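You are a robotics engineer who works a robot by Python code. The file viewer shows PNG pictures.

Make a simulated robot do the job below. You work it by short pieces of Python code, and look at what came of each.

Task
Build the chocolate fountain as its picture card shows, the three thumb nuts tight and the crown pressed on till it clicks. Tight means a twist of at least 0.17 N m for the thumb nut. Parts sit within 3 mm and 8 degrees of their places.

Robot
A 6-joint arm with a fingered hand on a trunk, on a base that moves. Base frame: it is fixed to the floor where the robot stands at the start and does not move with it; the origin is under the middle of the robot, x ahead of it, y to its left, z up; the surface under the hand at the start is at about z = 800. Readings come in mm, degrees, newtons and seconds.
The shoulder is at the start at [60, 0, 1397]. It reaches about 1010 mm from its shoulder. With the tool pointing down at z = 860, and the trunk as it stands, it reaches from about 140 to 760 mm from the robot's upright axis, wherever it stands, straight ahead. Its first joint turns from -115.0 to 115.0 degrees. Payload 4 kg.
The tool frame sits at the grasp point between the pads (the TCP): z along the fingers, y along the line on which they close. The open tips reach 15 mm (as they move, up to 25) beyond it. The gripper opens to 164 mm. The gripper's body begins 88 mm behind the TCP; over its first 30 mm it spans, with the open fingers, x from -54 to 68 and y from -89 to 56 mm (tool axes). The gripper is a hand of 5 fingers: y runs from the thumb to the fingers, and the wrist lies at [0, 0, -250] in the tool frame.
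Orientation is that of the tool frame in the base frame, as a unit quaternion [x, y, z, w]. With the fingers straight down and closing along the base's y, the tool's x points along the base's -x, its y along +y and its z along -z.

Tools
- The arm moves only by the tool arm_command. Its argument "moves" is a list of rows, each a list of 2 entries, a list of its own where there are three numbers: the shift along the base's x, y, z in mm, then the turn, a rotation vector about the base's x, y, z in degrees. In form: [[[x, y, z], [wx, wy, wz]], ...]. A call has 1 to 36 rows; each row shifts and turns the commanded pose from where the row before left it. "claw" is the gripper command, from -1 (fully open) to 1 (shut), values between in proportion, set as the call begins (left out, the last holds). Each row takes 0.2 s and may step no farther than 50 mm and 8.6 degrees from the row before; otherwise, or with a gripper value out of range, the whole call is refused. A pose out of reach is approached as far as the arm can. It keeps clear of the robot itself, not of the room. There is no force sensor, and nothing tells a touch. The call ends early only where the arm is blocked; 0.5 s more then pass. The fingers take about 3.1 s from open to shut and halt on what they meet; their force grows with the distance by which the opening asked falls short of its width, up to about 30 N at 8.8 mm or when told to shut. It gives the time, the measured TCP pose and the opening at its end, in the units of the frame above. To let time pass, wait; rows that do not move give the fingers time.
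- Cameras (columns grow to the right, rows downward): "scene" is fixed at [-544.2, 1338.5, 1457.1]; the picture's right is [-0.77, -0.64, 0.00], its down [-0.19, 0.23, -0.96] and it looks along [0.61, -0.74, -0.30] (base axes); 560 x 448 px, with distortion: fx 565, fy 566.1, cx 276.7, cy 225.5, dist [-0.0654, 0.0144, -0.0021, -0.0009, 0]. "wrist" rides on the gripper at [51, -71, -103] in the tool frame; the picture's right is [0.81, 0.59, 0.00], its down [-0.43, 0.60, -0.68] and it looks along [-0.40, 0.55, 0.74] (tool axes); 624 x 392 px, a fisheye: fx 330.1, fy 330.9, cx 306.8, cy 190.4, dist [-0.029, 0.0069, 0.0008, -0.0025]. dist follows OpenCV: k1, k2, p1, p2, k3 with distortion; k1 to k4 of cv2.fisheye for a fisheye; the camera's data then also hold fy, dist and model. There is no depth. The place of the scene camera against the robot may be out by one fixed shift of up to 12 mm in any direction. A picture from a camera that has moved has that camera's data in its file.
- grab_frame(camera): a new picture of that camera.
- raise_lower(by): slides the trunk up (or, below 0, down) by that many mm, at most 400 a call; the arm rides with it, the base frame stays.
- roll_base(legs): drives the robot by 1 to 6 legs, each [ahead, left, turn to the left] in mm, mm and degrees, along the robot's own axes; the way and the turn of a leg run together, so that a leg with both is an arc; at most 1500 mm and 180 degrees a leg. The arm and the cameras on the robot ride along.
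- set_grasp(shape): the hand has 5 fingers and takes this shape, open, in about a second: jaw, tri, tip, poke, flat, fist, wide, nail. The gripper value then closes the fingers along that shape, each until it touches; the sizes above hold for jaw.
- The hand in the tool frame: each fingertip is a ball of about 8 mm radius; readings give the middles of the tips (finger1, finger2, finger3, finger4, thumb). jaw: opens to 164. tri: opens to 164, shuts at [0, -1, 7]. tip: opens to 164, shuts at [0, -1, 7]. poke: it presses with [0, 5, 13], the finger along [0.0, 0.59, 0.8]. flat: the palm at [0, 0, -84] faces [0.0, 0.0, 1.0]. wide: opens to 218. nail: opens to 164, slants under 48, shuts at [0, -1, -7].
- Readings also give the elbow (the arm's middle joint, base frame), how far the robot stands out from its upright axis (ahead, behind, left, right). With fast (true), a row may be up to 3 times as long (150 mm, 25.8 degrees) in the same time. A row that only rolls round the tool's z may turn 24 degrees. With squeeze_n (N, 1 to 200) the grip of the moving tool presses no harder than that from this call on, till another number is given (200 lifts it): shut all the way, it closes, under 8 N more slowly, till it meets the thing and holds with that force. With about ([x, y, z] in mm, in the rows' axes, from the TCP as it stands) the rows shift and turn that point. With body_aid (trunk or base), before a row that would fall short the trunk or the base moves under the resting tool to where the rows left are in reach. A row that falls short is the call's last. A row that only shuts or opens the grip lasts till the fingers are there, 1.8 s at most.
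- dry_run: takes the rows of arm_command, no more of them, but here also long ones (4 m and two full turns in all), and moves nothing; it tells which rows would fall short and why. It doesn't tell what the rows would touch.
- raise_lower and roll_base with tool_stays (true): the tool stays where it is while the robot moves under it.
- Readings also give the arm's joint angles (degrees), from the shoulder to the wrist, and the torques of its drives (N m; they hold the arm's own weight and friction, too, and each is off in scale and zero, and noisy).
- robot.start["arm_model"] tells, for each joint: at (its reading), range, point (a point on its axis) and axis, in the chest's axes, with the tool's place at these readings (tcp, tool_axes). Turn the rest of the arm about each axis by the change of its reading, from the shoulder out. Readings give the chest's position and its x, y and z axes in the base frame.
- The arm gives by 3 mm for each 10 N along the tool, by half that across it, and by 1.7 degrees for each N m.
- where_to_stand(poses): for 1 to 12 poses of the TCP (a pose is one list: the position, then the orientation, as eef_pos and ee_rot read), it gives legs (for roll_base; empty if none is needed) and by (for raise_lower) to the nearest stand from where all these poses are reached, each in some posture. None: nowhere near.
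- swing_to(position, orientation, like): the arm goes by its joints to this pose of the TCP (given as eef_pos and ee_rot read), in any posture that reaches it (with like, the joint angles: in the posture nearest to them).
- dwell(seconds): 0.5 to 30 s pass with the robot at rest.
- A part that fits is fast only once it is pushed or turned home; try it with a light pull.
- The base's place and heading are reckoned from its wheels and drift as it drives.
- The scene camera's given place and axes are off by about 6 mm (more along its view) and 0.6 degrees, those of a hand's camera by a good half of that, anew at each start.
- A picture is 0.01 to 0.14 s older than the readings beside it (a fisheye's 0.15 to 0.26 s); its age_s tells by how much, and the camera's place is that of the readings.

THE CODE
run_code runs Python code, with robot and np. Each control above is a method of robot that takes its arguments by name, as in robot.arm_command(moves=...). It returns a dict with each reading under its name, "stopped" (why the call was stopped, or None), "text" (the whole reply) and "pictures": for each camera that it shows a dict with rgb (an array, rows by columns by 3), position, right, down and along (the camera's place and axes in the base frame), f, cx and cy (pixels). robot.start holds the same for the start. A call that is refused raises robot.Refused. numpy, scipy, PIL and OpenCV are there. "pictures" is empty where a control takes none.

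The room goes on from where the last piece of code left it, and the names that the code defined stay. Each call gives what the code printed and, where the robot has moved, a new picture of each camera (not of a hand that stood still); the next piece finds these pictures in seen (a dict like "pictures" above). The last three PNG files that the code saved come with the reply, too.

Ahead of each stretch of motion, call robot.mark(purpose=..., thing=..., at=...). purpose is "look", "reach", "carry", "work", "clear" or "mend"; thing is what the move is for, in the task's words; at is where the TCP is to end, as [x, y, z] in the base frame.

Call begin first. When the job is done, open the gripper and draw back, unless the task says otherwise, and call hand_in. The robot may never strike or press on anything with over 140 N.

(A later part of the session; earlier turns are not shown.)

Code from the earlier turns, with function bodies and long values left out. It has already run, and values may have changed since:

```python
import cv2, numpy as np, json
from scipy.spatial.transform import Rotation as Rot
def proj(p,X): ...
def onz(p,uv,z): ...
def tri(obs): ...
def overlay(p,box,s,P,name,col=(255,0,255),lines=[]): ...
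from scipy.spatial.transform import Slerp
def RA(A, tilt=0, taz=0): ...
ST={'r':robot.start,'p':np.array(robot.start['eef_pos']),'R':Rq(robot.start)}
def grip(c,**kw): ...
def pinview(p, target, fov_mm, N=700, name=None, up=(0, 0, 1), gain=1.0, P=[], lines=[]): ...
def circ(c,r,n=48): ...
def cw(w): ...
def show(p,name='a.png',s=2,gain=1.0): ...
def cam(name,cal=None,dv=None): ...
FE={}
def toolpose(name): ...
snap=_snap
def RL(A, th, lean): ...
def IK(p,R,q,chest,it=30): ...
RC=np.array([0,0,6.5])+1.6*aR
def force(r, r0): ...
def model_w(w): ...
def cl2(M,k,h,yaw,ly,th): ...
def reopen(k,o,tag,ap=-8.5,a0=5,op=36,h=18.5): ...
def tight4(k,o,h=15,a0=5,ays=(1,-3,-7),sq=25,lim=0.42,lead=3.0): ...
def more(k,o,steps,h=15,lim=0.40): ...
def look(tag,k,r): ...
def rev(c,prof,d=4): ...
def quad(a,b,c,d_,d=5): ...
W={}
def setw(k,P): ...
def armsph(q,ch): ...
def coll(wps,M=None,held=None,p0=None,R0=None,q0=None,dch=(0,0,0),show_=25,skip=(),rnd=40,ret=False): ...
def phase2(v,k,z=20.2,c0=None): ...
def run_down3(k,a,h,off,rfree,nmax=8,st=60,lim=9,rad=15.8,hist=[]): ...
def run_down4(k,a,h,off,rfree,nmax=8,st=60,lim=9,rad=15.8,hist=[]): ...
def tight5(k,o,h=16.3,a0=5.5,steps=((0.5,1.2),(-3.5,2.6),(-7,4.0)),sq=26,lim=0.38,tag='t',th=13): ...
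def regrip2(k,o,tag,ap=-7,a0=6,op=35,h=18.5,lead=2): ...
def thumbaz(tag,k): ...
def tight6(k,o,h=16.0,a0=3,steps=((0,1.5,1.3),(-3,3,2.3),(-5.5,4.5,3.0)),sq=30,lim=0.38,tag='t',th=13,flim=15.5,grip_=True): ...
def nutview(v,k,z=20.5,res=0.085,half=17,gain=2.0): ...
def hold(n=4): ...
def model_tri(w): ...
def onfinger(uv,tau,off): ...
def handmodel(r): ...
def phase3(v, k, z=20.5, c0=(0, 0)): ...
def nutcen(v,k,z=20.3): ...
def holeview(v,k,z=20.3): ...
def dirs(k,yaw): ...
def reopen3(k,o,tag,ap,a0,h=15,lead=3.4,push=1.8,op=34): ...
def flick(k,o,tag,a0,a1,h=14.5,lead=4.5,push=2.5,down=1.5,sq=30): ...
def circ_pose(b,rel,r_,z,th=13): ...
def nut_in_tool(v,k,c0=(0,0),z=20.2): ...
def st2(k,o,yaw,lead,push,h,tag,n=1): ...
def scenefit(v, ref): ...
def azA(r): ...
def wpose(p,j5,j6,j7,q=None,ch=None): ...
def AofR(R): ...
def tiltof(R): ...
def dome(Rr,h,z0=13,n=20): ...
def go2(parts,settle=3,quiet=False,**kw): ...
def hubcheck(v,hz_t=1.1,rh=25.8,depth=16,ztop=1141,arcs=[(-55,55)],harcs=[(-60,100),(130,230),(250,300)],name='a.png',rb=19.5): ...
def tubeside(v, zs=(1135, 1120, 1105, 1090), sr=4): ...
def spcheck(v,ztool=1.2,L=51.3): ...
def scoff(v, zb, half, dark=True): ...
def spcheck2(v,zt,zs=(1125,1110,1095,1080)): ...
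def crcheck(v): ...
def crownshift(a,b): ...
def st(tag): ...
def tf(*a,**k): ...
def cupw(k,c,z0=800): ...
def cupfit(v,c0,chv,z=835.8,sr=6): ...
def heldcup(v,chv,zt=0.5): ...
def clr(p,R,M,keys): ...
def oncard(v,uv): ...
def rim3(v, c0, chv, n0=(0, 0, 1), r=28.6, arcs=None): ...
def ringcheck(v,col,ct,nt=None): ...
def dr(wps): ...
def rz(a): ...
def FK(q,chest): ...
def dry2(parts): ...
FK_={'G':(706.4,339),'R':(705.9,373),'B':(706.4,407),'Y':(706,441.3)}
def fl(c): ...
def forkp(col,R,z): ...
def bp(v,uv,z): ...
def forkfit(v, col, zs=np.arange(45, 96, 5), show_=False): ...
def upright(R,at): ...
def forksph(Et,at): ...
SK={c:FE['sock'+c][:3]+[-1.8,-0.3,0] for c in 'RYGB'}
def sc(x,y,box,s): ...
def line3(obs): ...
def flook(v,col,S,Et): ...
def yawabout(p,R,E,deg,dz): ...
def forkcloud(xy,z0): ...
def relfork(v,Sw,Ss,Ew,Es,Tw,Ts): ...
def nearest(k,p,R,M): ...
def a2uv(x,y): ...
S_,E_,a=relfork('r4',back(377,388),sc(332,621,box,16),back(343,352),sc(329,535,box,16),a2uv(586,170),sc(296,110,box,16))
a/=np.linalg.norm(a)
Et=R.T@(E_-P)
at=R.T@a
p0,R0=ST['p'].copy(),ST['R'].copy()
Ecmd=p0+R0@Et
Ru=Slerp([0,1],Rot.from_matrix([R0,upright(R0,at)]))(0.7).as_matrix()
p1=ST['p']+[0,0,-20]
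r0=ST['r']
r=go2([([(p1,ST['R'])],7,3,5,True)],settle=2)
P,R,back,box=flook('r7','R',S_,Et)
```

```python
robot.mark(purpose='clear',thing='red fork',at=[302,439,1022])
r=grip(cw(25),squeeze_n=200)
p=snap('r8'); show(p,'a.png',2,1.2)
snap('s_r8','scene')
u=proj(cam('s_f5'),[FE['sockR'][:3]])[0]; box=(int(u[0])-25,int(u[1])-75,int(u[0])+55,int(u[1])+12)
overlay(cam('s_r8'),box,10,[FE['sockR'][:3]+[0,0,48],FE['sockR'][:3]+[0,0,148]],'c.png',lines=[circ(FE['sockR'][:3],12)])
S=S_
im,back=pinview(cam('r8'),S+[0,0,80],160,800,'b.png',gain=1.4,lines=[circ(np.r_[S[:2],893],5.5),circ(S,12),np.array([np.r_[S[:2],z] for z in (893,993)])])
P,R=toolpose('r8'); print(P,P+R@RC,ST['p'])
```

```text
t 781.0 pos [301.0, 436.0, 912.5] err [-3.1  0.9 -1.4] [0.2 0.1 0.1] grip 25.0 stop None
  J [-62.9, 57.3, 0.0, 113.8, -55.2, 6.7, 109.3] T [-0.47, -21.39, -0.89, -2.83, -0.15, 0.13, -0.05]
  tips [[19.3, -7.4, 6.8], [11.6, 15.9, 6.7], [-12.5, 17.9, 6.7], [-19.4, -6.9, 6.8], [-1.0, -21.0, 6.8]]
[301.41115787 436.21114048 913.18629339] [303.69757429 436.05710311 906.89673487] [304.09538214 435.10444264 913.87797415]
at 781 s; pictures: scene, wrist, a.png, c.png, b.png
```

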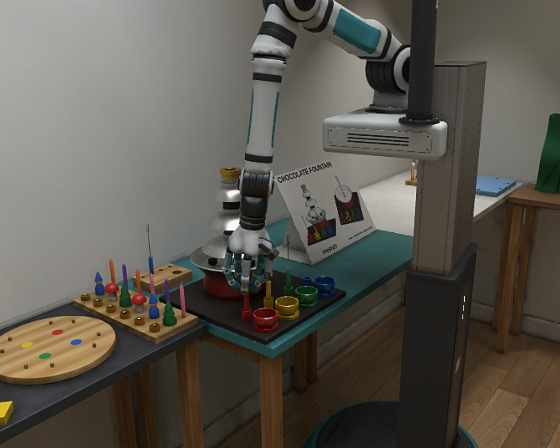

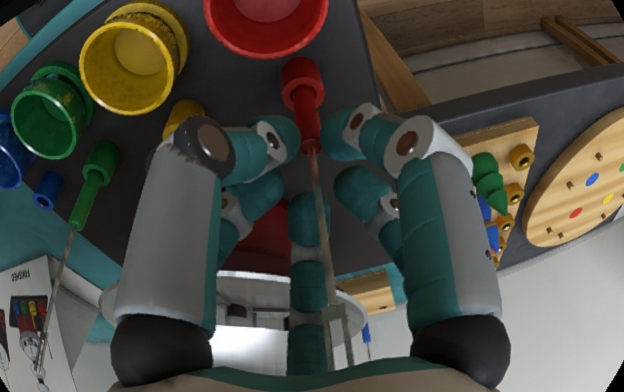

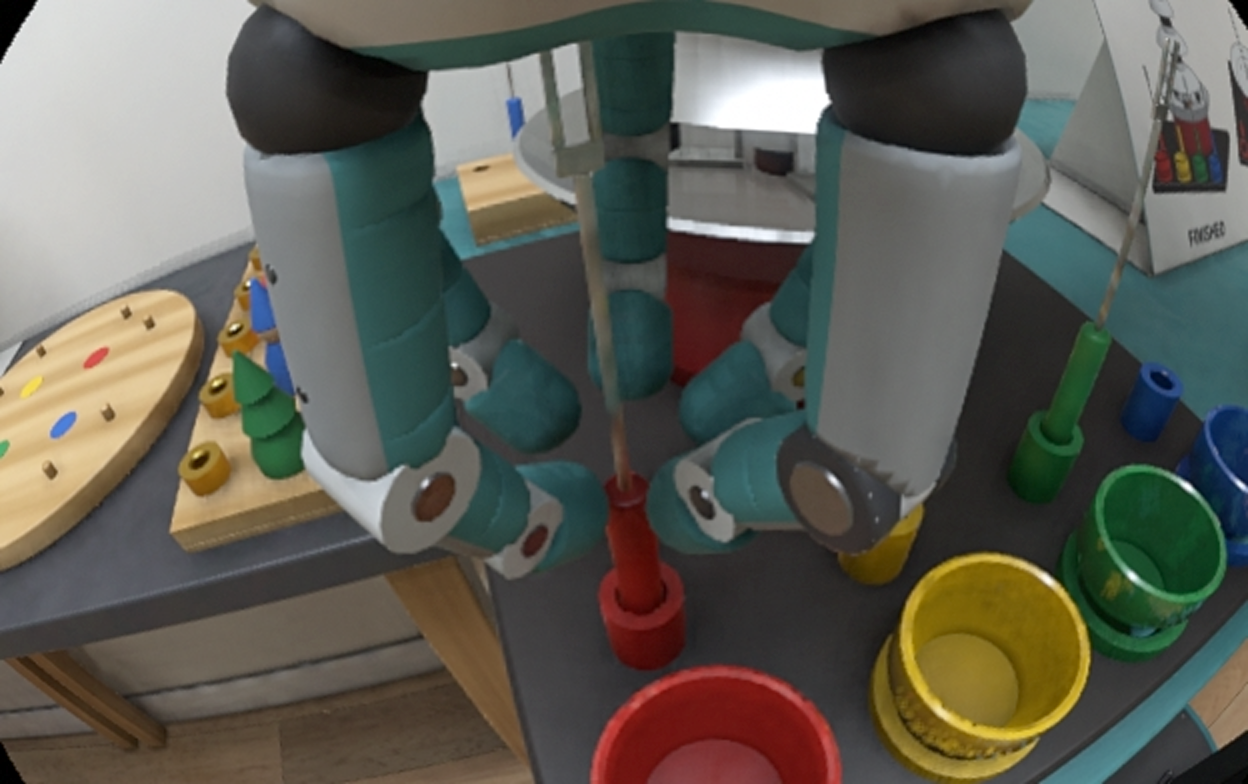

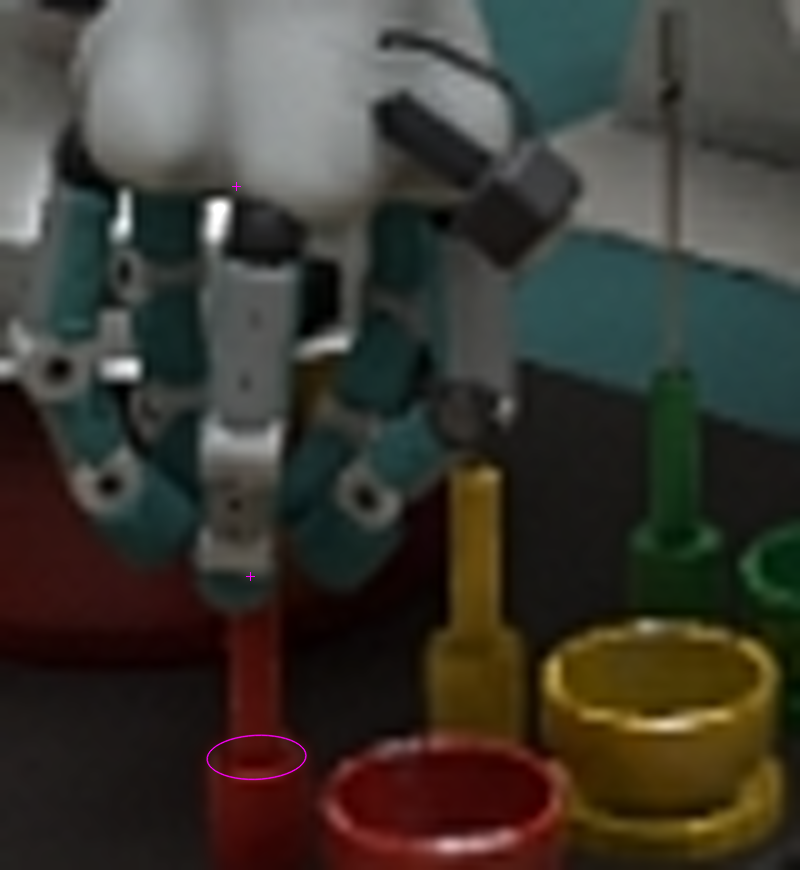

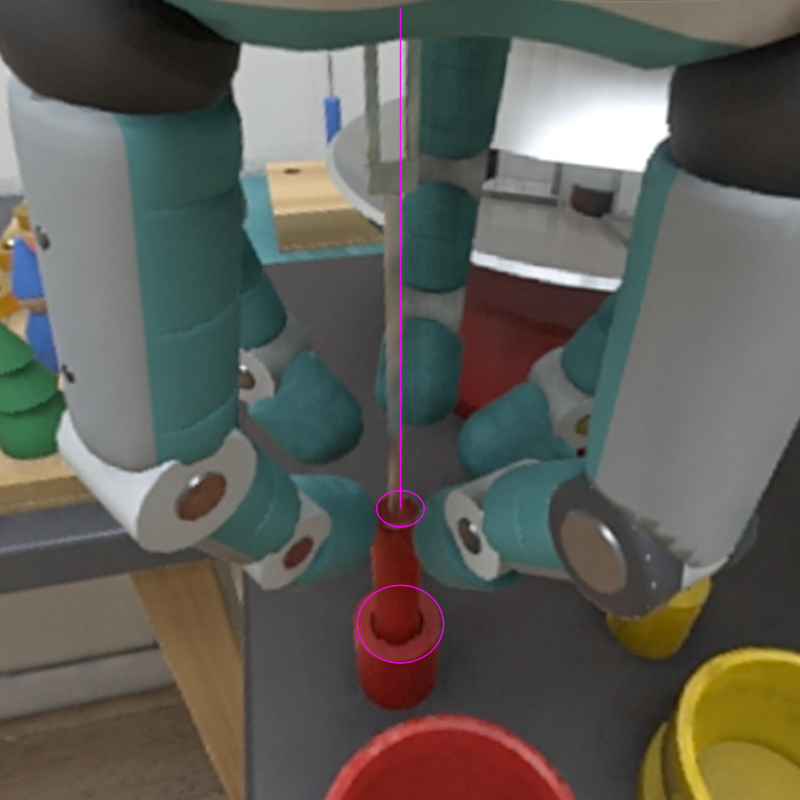

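```python
setw('forkRs',forkcloud(np.array([301.3,439.2]),815))
FK_['B']=np.array([704.3,408.0]); setw('forkB',forkcloud(FK_['B'],803))
RB=RA(-18)
pS=ST['p'].copy(); pc=np.r_[pS[:2]+[-1.3,2.4],0]
up=[(pc+[0,0,955],RB),(pc+[0,0,1022],RB)]
q=coll(up,M=model_w(25),skip=('sockR',),rnd=10)
way=[((350,485,1035),RB),((460,515,1040),RB),((590,485,1035),RB),((685,420,1020),RB),(forkp('B',RB,1005),RB)]
q=coll(way,M=model_w(30),p0=up[-1][0],R0=RB,q0=q,show_=60,rnd=60)
q=coll([(forkp('B',RB,904.5),RB)],M=model_w(30),p0=way[-1][0],R0=RB,q0=q,show_=60)
dry2([(up,25,5,10,True),(way,45,8,60,True)])
ch0=np.array(ST['r']['chest position'])
qg=np.array([-46.,56,0,139,0,-15,47])
for dz in (0,60):
    for z,th in ((915,0),(960,0),(960,6),(1015,0),(1015,8),(1015,12)):
        qq,e=IK(np.array([300,194,z]),RL(-18,th,49),qg,ch0+[0,0,dz]); print(dz,z,th,np.round(qq),round(e,1))
print([ (j['range']) for j in robot.start['arm_model']['joints']] if 'joints' in robot.start['arm_model'] else robot.start['arm_model'])
```

```text
end [-60.  41. 118.   0.  21.  51.] min [-62.  41. 113. -32.   8.  51.] max [-60.  56. 118.   0.  21.  86.] step 15.6 err 0.0
  forkRs/hand 5 @[303, 438, 973]; forkYs/hand 7 @[304, 436, 924]
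end [-25.  69.  61.   0.  50.  17.] min [-59.  42.  61.   0.  22.  17.] max [-25.  69. 116.   0.  50.  51.] step 1.6 err 0.0
  forkB/hand 17 @[703, 408, 1005]; forkRs/hand 18 @[317, 451, 1026]; wall/hand 22 @[703, 408, 1005]; wall/arm 36 @[703, 408, 1005]; forkYs/hand 52 @[310, 444, 1024]
end [-25.  83.  50.   0.  47.  17.] min [-25.  70.  50.   0.  47.  17.] max [-25.  83.  61.   0.  49.  17.] step 1.4 err 0.0
  forkB/hand 10 @[703, 408, 978]; wall/hand 21 @[703, 408, 932]; wall/arm 36 @[703, 408, 923]
18 every row is in reach

0 915 0 [-39.  56.   0. 142.  -0. -17.  31.] 0.0
0 960 0 [-39.  46.   0. 147.  -0. -13.  31.] 0.0
0 960 6 [-39.  46.   0. 143.   0.  -3.  31.] 0.0
0 1015 0 [-39.  33.   0. 152.  -0.  -5.  31.] 0.0
0 1015 8 [-39.  34.   0. 147.  -0.   8.  31.] 0.0
0 1015 12 [-39.  35.   0. 144.  -0.  13.  31.] 0.0
60 915 0 [-39.  67.   0. 134.  -0. -21.  31.] 0.0
60 960 0 [-39.  59.   0. 140.  -0. -19.  31.] 0.0
60 960 6 [-39.  58.   0. 136.   0.  -9.  31.] 0.0
60 1015 0 [-39.  47.   0. 146.  -0. -13.  31.] 0.0
60 1015 8 [-39.  47.   0. 141.   0.  -0.  30.] 0.0
60 1015 12 [-39.  48.   0. 139.  -0.   6.  31.] 0.0
{'at': [20.17, 33.7, 0.0, 116.84, 0.0, 29.43, -110.17], 'range': [[-112.0, 112.0], [-18.0, 155.0], [0.0, 0.0], [2.0, 147.0], [-164.0, 164.0], [-81.0, 81.0], [-172.0, 172.0]], 'point': [[58.2, -0.3, -99.6], [58.1, -0.3, 0.4], [113.1, -20.5, 88.5], [271.9, -79.0, 272.6], [363.6, -112.6, 179.2], [490.8, -159.2, -60.0], [490.9, -159.2, -130.0]], 'axis': [[0.0014, 0.0002, -1.0], [0.3448, 0.9387, 0.0007], [0.0, 0.0, 0.0], [0.3448, 0.9387, 0.0007], [0.4629, -0.1694, -0.8701], [0.3448, 0.9387, 0.0007], [0.0018, 0.0001, -1.0]], 'slides': [False, False, False, False, False, False, False], 'tcp': [491.3, -159.2, -310.0], 'tool_axes': [[-1.0, 0.0, -0.0018], [0.0, 1.0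, 0.0001], [0.0018, 0.0001, -1.0]]}
at 781 s; pictures: scene, wrist
```

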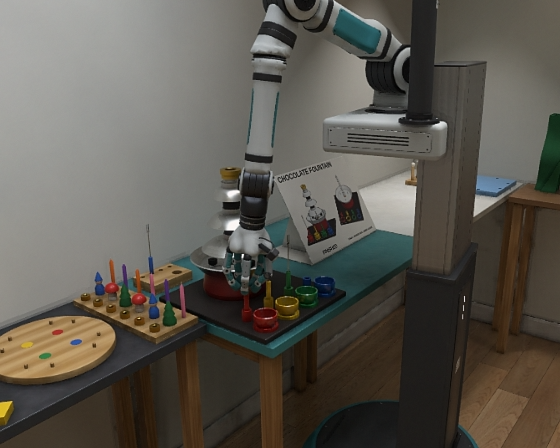

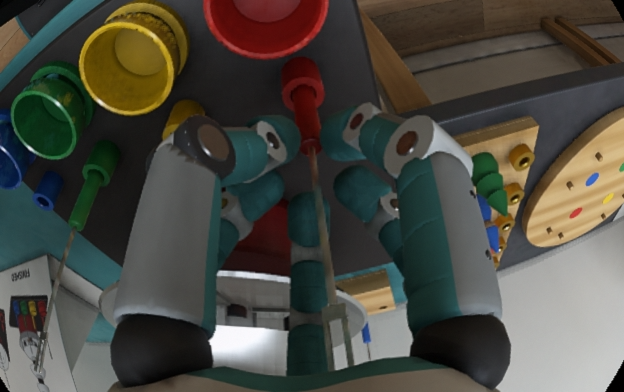

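```python
robot.mark(purpose='clear',thing='red fork',at=np.round(pc+[0,0,1022],1).tolist())
r=go2([(up,25,3.5,10,True)],settle=0)
if not r['stopped']:
    robot.mark(purpose='reach',thing='blue fork',at=np.round(forkp('B',RB,904.5),1).tolist())
    r=go2([(way,45,8,60,True)],settle=3,claw=cw(30))
p=snap('b0'); show(p,'a.png',2,1.2)
F=FK_['B']
im,back=pinview(cam('b0'),np.r_[F,915],150,900,'b.png',gain=1.2,lines=[circ(np.r_[F,881],5.5),np.array([np.r_[F,z] for z in (881,980.5)]),np.array([np.r_[F+[0,s],980.5] for s in (-6,6)]),circ(np.r_[F,826],6.25)])
P,R=toolpose('b0'); print(P,P+R@RC)
```

```text
t 782.8 pos [301.1, 436.4, 1019.5] err [-1.7 -1.1 -2.5] [ 0.1 -0.1  0.2] grip 25.1 stop None
  J [-59.9, 41.3, 0.0, 118.1, 0.0, 20.4, 51.7] T [-0.12, -18.84, 0.04, -4.43, -0.1, 0.24, 0.09]
t 785.9 pos [702.6, 409.3, 1004.3] err [-0.2  0.8 -0.7] [0.  0.  0.2] grip 29.3 stop None
  J [-25.2, 68.4, 0.0, 62.2, 0.1, 49.2, 16.8] T [0.06, -28.07, -0.79, -8.65, -0.14, 0.06, 0.02]
[ 701.92808484  410.37437933 1005.14126406] [703.44884975 409.8912701  998.64019849]
at 786 s; pictures: scene, wrist, a.png, b.png
```

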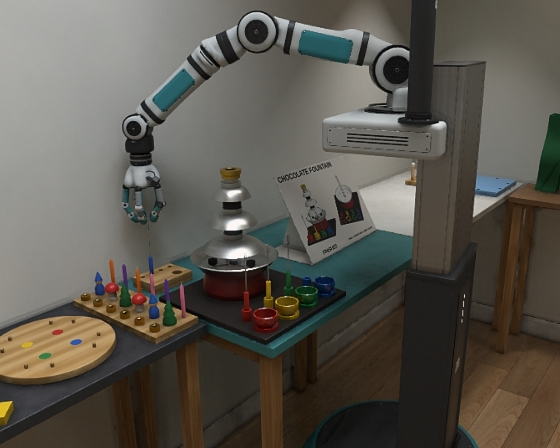

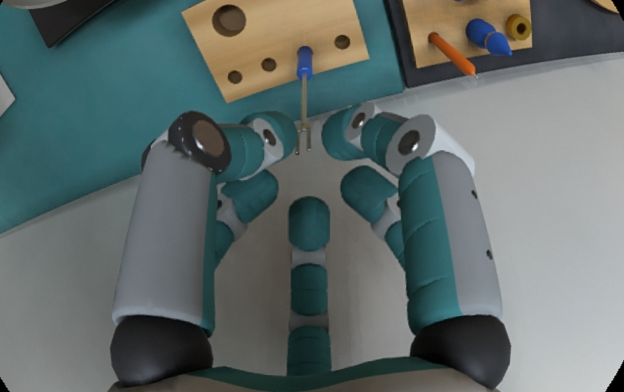

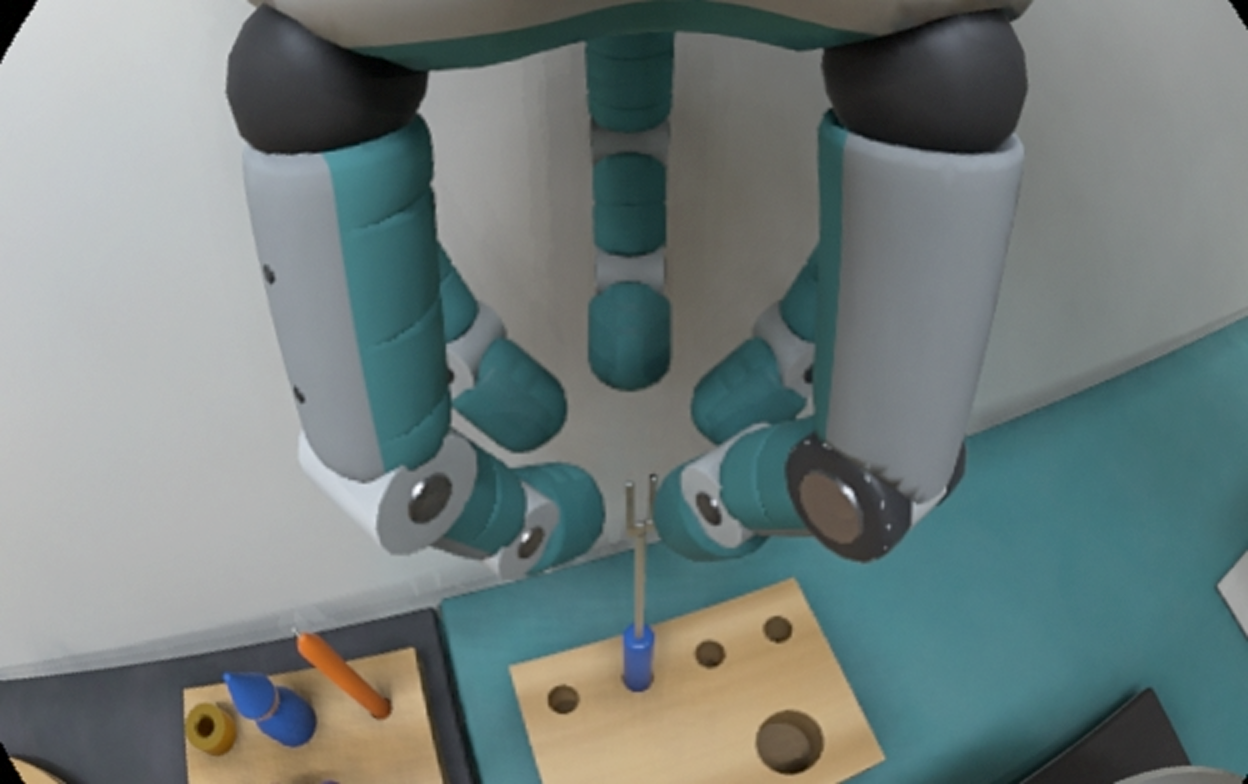

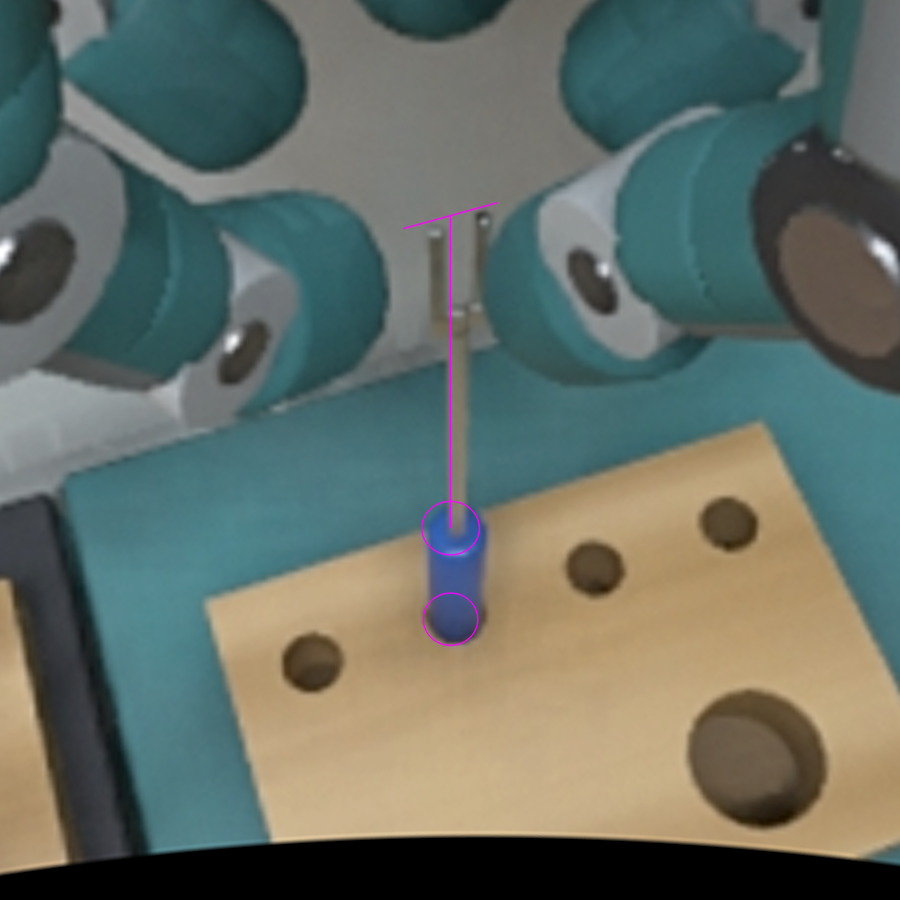

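```python
print(bp('b0',back(459,226),980.5),bp('b0',back(457,530),881),bp('b0',back(453,617),826))
c0=ST['p']+[0.3,-1.0,0]
tgt=np.r_[c0[:2],904.5]
r=go2([([(np.r_[c0[:2],994],RB),(tgt,RB)],25,5,5,True)],settle=3)
p=snap('b1'); show(p,'a.png',2,1.2); P,R=toolpose('b1'); print(P,P+R@RC)
im,back=pinview(cam('b1'),np.r_[F,925],150,900,'b.png',gain=1.2,lines=[circ(np.r_[(P+R@RC)[:2],881],5.5),np.array([np.r_[(P+R@RC)[:2],z] for z in (881,980.5)])])
```

```text
[702.5 407.5 980.5] [703.4 406.9 881. ] [704.4 407.2 826. ]
t 787.8 pos [701.0, 406.3, 901.6] err [-2.1 -1.2 -2.9] [ 0.1 -0.1  0.2] grip 29.3 stop None
  J [-25.0, 81.9, 0.0, 52.4, 0.1, 45.5, 16.7] T [0.11, -28.17, -0.27, -7.67, -0.12, -0.06, 0.04]
[701.62081114 406.12020051 901.63756451] [703.15436392 405.62913187 895.14010028]
at 788 s; pictures: scene, wrist, a.png, b.png
```

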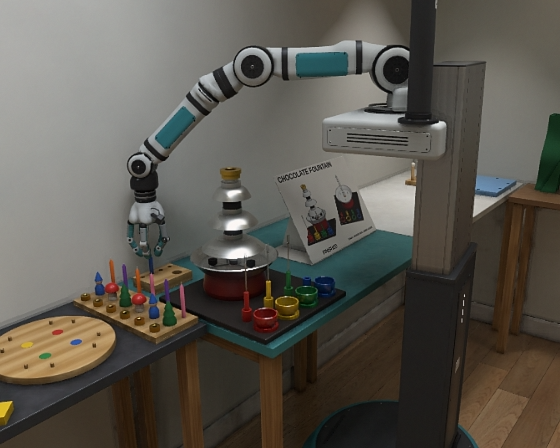

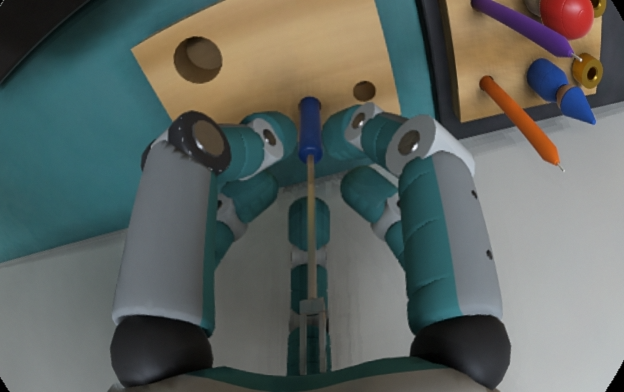

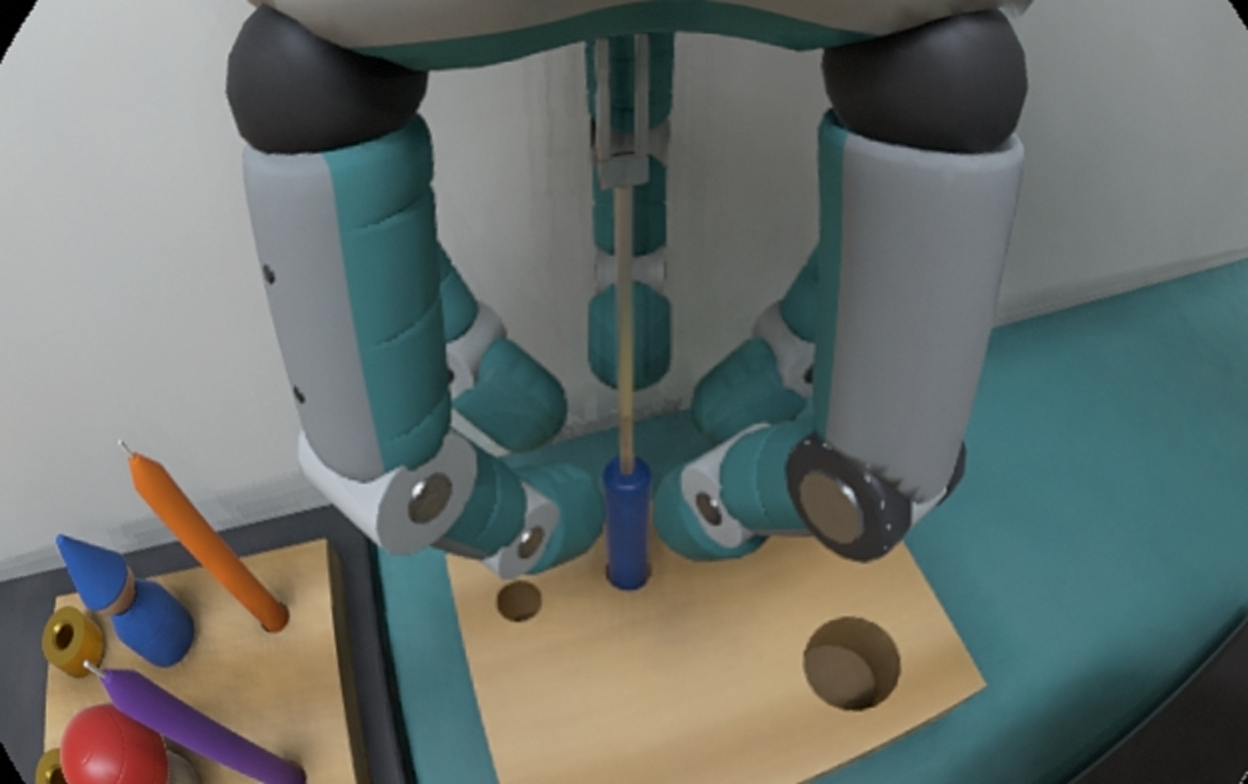

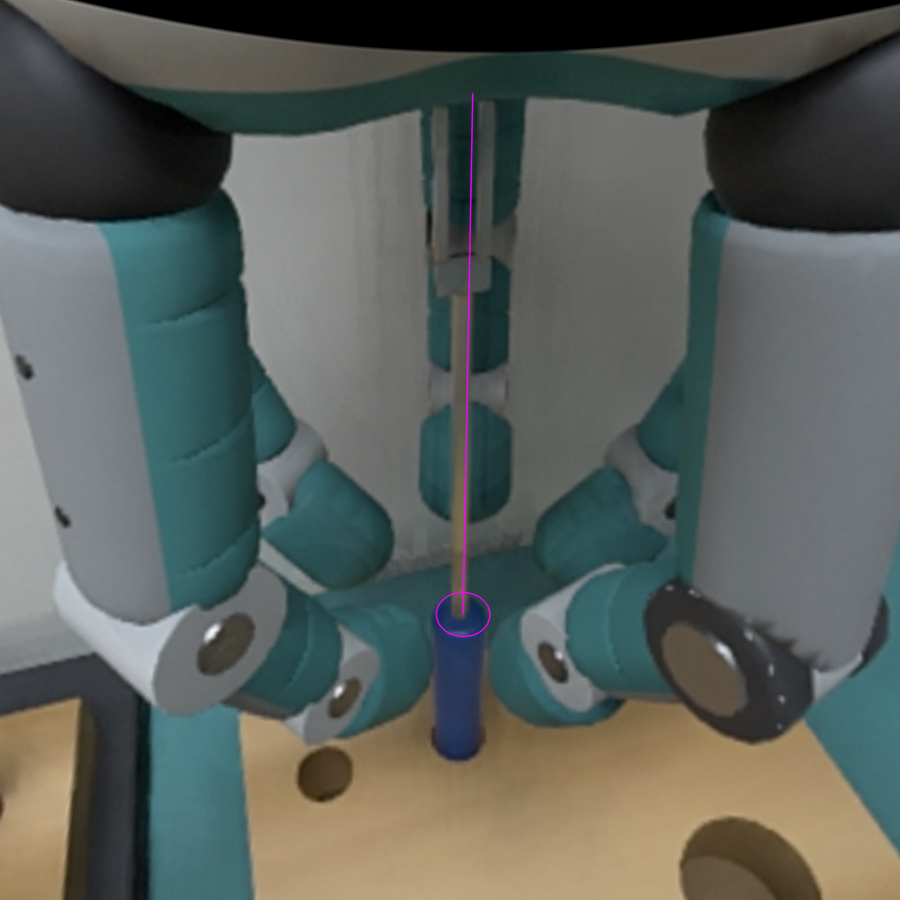

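```python
r=grip(cw(1.5),squeeze_n=4)
p=snap('b2'); show(p,'a.png',2,1.2); P,R=toolpose('b2'); print(P,P+R@RC)
```

```text
t 789.3 pos [701.0, 406.4, 901.6] err [-2.1 -1.1 -2.9] [0.  0.  0.2] grip 0.3 stop None
  J [-25.0, 81.9, 0.0, 52.4, 0.1, 45.5, 16.7] T [0.1, -28.56, -0.48, -8.11, -0.14, 0.08, 0.12]
  tips [[9.2, -3.0, 10.8], [6.4, 8.1, 11.8], [-5.3, 8.2, 10.9], [-8.7, -2.6, 10.5], [0.4, -10.5, 9.1]]
[701.51378012 406.12135096 901.63157914] [703.04681484 405.63013649 895.13400367]
at 789 s; pictures: scene, wrist, a.png
```

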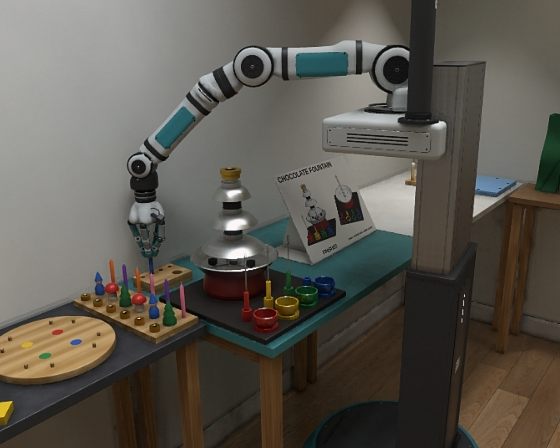

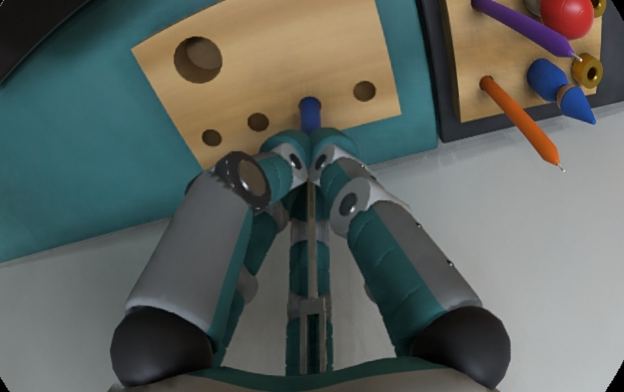

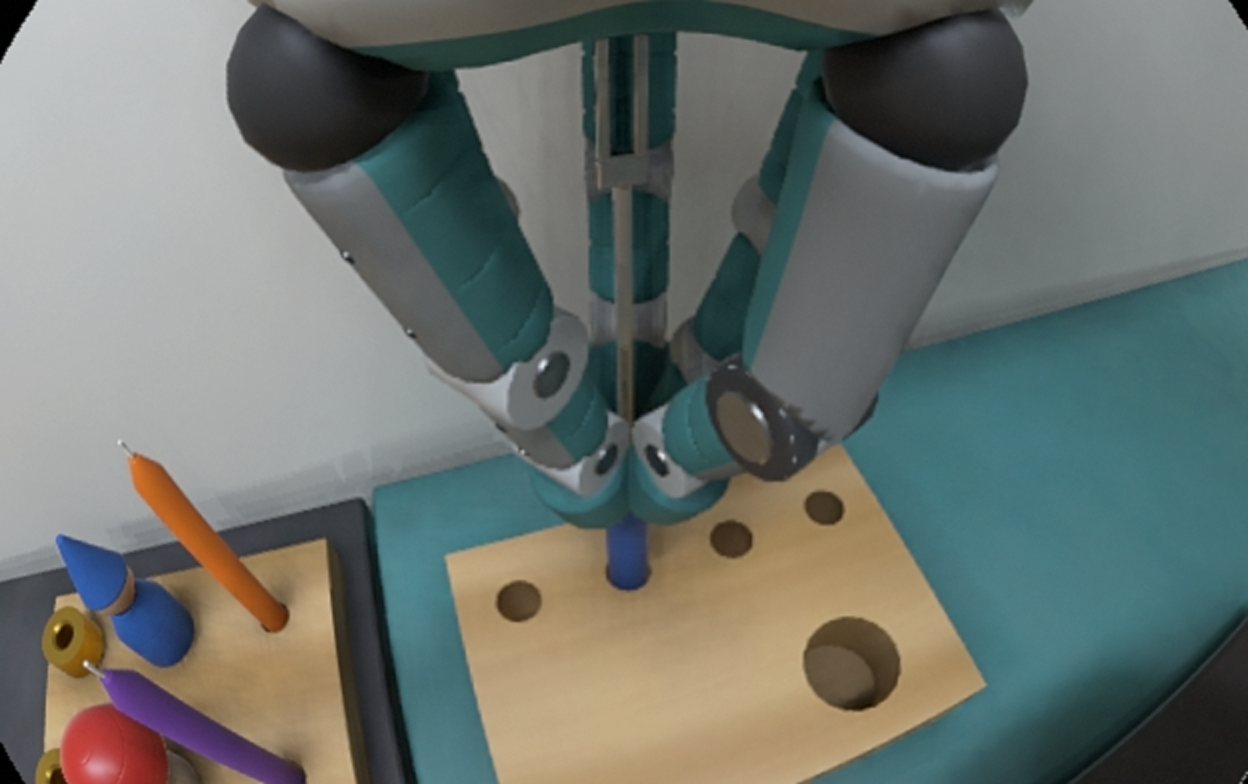

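```python
pN=ST['p'].copy()
robot.mark(purpose='carry',thing='blue fork',at=[300,194,914])
r=go2([([(pN+[0,0,5],RB)],5,5,5,False),([(pN+[0,0,35],RB)],10,5,5,False)],settle=0)
print(r['fingertips'])
r=robot.raise_lower(by=60); print(r['stopped'],r['chest position'],r['eef_pos'],r['fingertips']); ST['r']=r; ST['p']=ST['p']+[0,0,60]
p=snap('b3'); show(p,'a.png',2,1.2); P,R=toolpose('b3'); print(P,P+R@RC,ST['p'])
F=(P+R@RC)[:2]
im,back=pinview(cam('b3'),np.r_[F,P[2]],190,900,'b.png',gain=1.2,lines=[circ(np.r_[F,P[2]-98.6],5.5),np.array([np.r_[F,P[2]+z] for z in (-98.6,78)])])
snap('s_b3','scene'); u=proj(cam('s_b3'),[np.r_[F,P[2]-40]])[0]; box=(int(u[0])-30,int(u[1])-35,int(u[0])+30,int(u[1])+55)
overlay(cam('s_b3'),box,11,[np.r_[F,P[2]-98.6],np.r_[F,P[2]-20.6]],'c.png')
```

```text
t 790.7 pos [699.4, 406.3, 939.0] err [-3.7 -1.2 -0.5] [ 0.2 -0.1  0.2] grip 0.3 stop None
  J [-25.0, 76.3, 0.0, 57.6, 0.1, 45.9, 16.7] T [-0.82, -28.7, -0.5, -7.73, 0.05, 0.08, 0.1]
[[6.7, -1.5, 10.9], [4.0, 5.7, 11.1], [-5.2, 7.0, 7.5], [-7.8, -1.4, 11.3], [0.0, -7.1, 7.4]]
None [92.9, 11.8, 1455.6] [701.5, 406.6, 998.3] [[6.7, -1.5, 10.9], [4.5, 5.1, 9.4], [-4.8, 7.8, 7.2], [-7.8, -1.4, 11.3], [0.0, -7.1, 7.4]]
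[701.97244467 407.29304757 998.33332983] [703.50762744 406.80800826 991.83579762] [703.07832814 407.49445803 999.5       ]
at 792 s; pictures: scene, wrist, a.png, b.png, c.png
```

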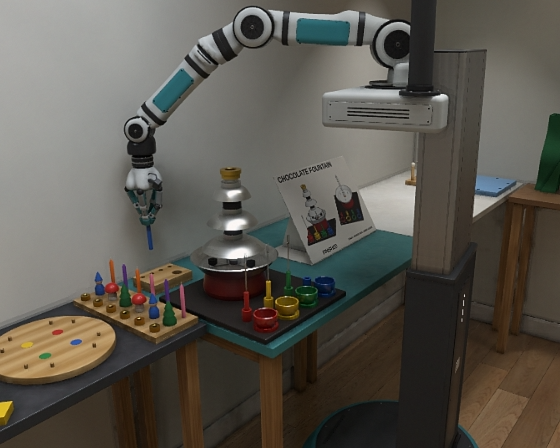

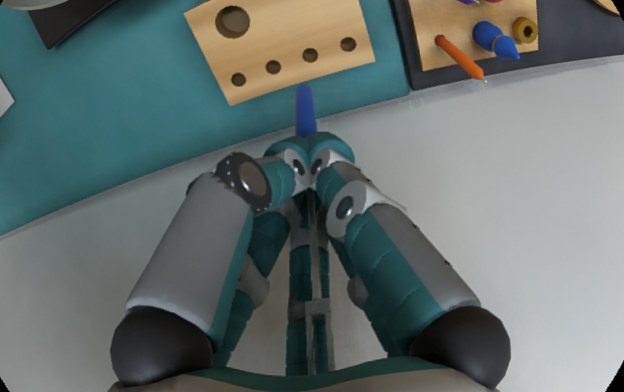

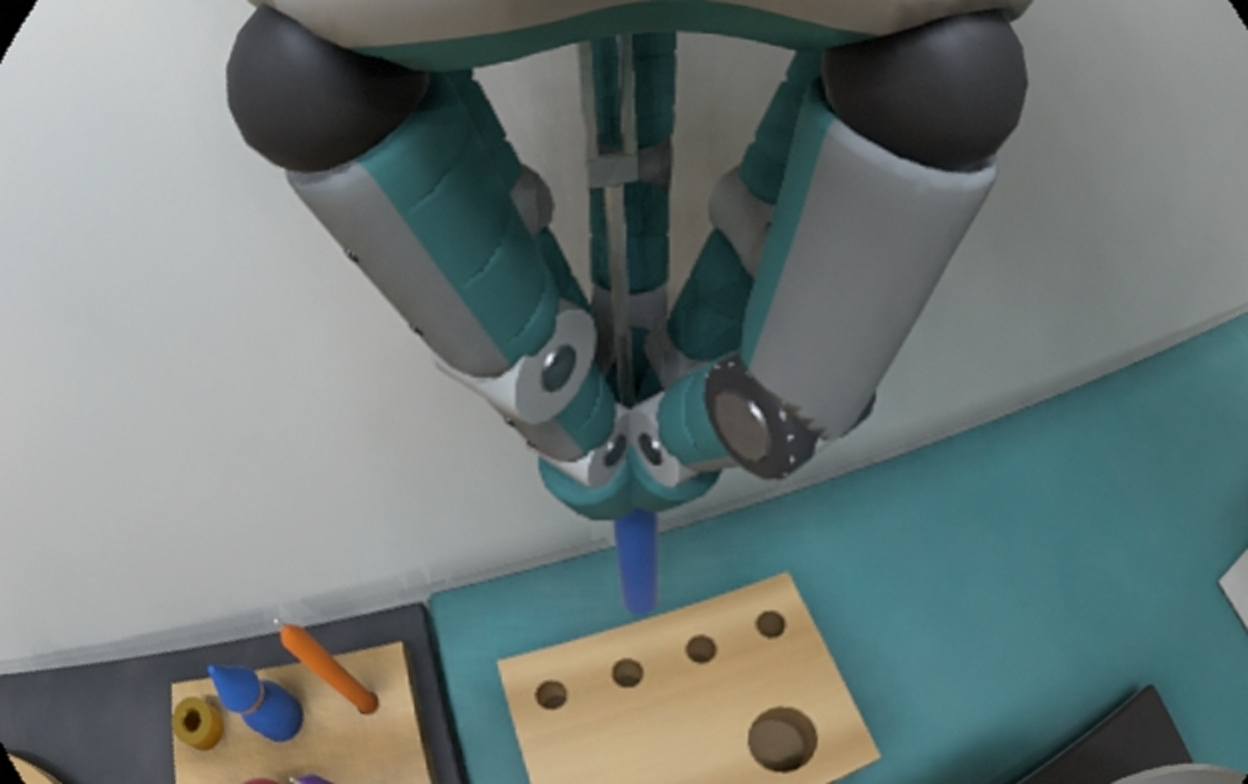

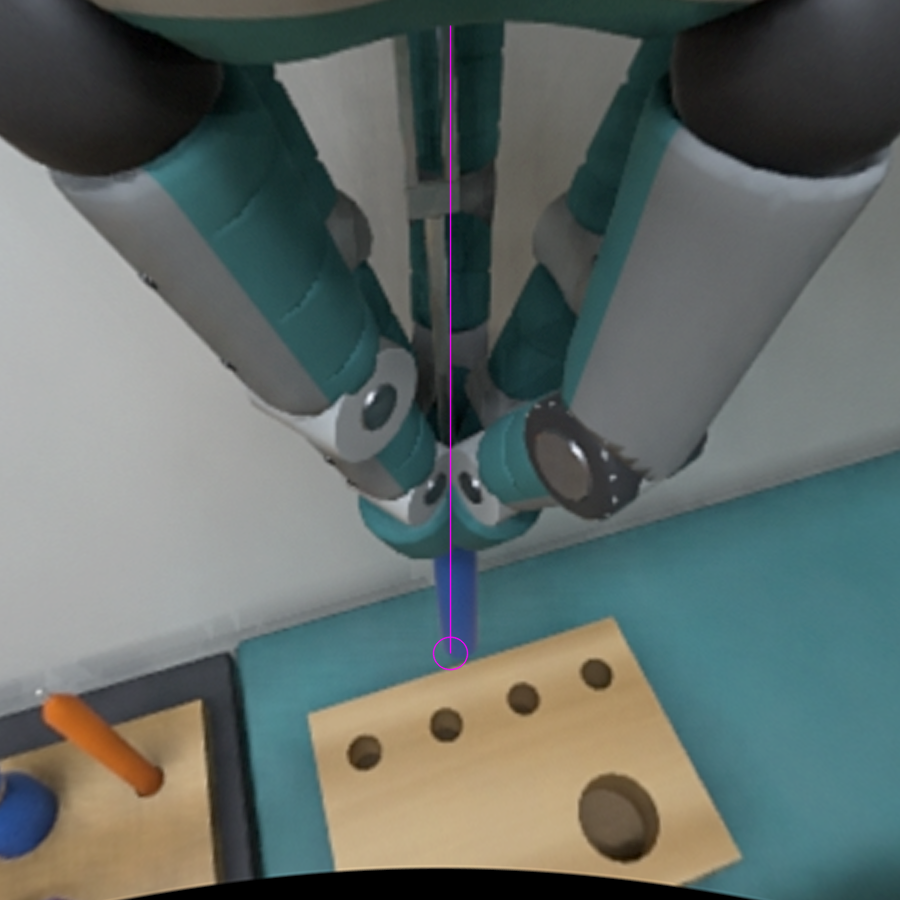

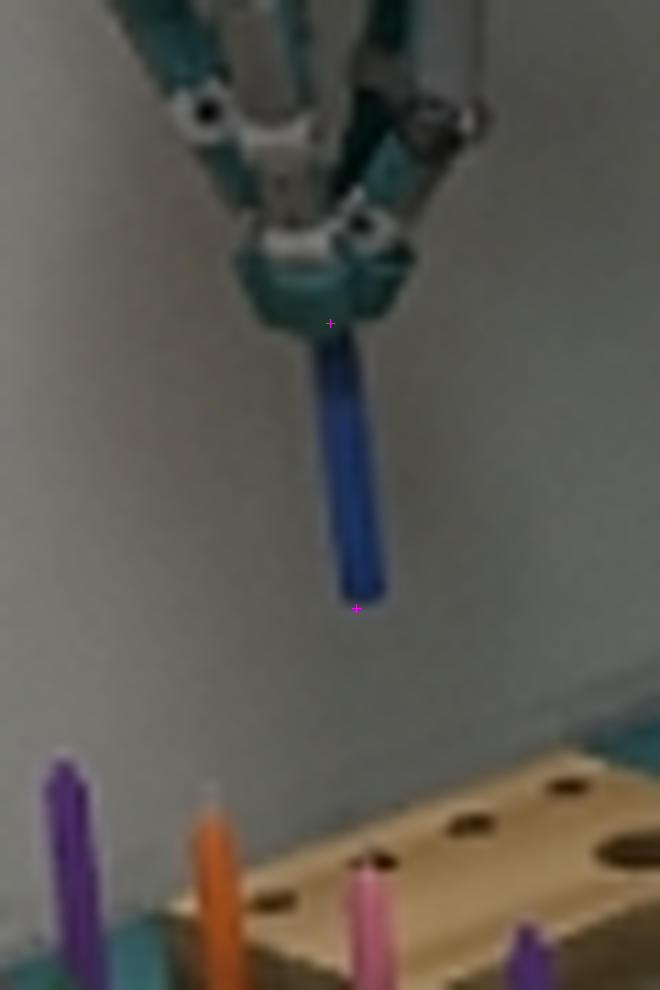

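```python
cw_,cs_=cam('b3'),cam('s_b3')
Hw=onz(cw_,np.array([back(522,698)]),826)[0]; dS=sc(470,825,box,11)-proj(cs_,[Hw])[0]; print(Hw,dS)
a,s_=line3([(cw_,[back(460,645),back(435,218)]),(cs_,[sc(337,345,box,11),sc(362,590,box,11)])]); print(a,s_,np.degrees(np.arccos(-a[2])))
E,res=tri([(cw_,back(460,645)),(cs_,sc(363,597,box,11)-dS)]); print(E,res)
piv=P+R@np.r_[RC[:2],9]; a2=(E-piv)/np.linalg.norm(E-piv); print(a2)
a=(a+a2); a/=np.linalg.norm(a)
Et=R.T@(E-P); at=R.T@a; print(Et,at,Et-at*90)
RBu=upright(RB,at); print(tiltof(RBu))
SB=SK['B']+[0,0.5,0]
hov=SB+[0,0,14]-RBu@Et+[1.5,0.5,0.5]; print(hov)
W.pop('forkB',None); pN=ST['p'].copy()
wayB=[((672,300,995),RB),((595,155,985),RB),((455,130,975),RB),((345,160,975),RBu),(hov+[8,-4,12],RBu),(hov,RBu)]
q=coll(wayB,M=model_w(2),held=forksph(Et,at),show_=60,rnd=50)
q=coll([(hov-[0,0,45],RBu)],M=model_w(30),p0=hov,R0=RBu,q0=q,show_=50)
dry2([(wayB,38,6,50,True)])
```

```text
[707.29539185 373.80641304 826.        ] [ 0.19943867 -0.34314247]
[ 0.05013687 -0.05179942 -0.99739817] 0.3743287990053654 4.134006098071411
[705.02747397 403.43390676 900.5618854 ] [array([0.7, 0.3]), array([ 0.2, -0. ])]
[ 0.01705602 -0.03798788 -0.99913263]
[-4.61063761  1.51582544 97.7748731 ] [-0.05305168  0.01604386  0.99846288] [0.1640132  0.07187805 7.91321429]
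(np.float64(3.177223469904929), np.float64(-55.17366104941972))
[301.8119794  194.05587507 957.50620123]
end [-35.  60. 140.  -9. -20.  36.] min [-35.  54.  59. -12. -20.  -1.] max [ -7.  76. 141.   0.  45.  36.] step 3.4 err 0.0
  sockB/hand 16 @[302, 194, 958]; wall/hand 25 @[700, 398, 999]; cupBp/hand 27 @[302, 194, 958]; forkGs/hand 36 @[302, 194, 958]; wall/arm 38 @[700, 398, 999]; smallT/hand 44 @[636, 233, 990]; ringB/hand 44 @[302, 194, 958]; midT/hand 54 @[391, 148, 975]; bowl/hand 55 @[410, 142, 975]; card/hand 58 @[516, 141, 979]; table/hand 60 @[302, 194, 958]
end [-35.  68. 134.  -8. -23.  35.] min [-35.  61. 134.  -9. -23.  35.] max [-35.  68. 139.  -8. -21.  36.] step 1.7 err 0.0
  forkGs/hand 29 @[302, 194, 913]; bowl/hand 30 @[302, 194, 913]; cupBp/hand 44 @[302, 194, 913]
17 every row is in reach
at 792 s; pictures: scene, wrist
```

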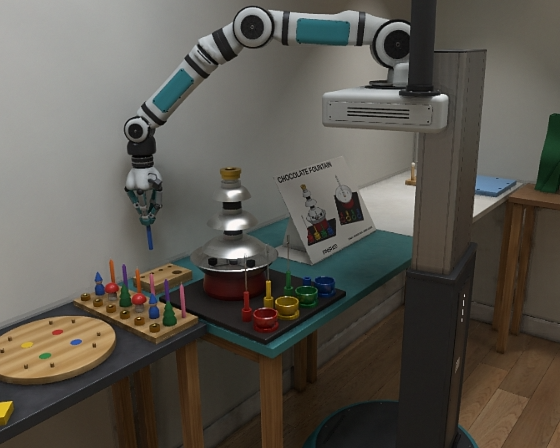

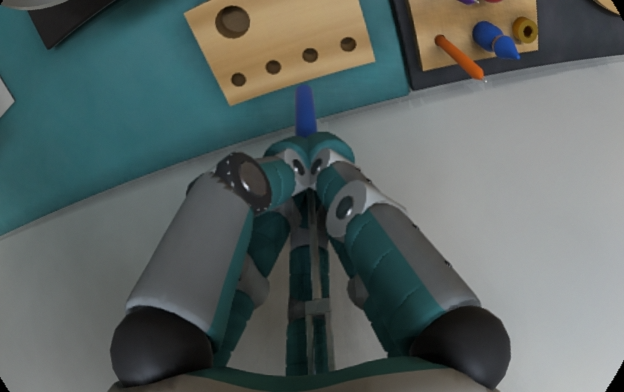

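```python
r=go2([(wayB,38,6,50,True)],settle=3)
print(r['fingertips'],r['chest position'])
P,R,back,box=flook('b4','B',SB,Et)
```

```text
t 796.3 pos [298.6, 192.8, 955.7] err [-3.2 -1.3 -1.8] [-0.3  0.2  0.2] grip 0.3 stop None
  J [-35.7, 59.8, 0.0, 140.0, -9.0, -20.5, 36.0] T [0.12, -16.67, -0.4, 2.1, -0.24, 0.13, 0.05]
[[5.2, -0.6, 10.4], [3.0, 6.1, 9.4], [-5.9, 8.2, 7.9], [-8.5, -3.2, 11.5], [0.1, -6.2, 8.2]] [91.1, 10.3, 1455.8]
[298.8 192.6 956.2] [298.5 192.8 858.4]
at 796 s; pictures: scene, wrist, a.png, b.png, c.png
```

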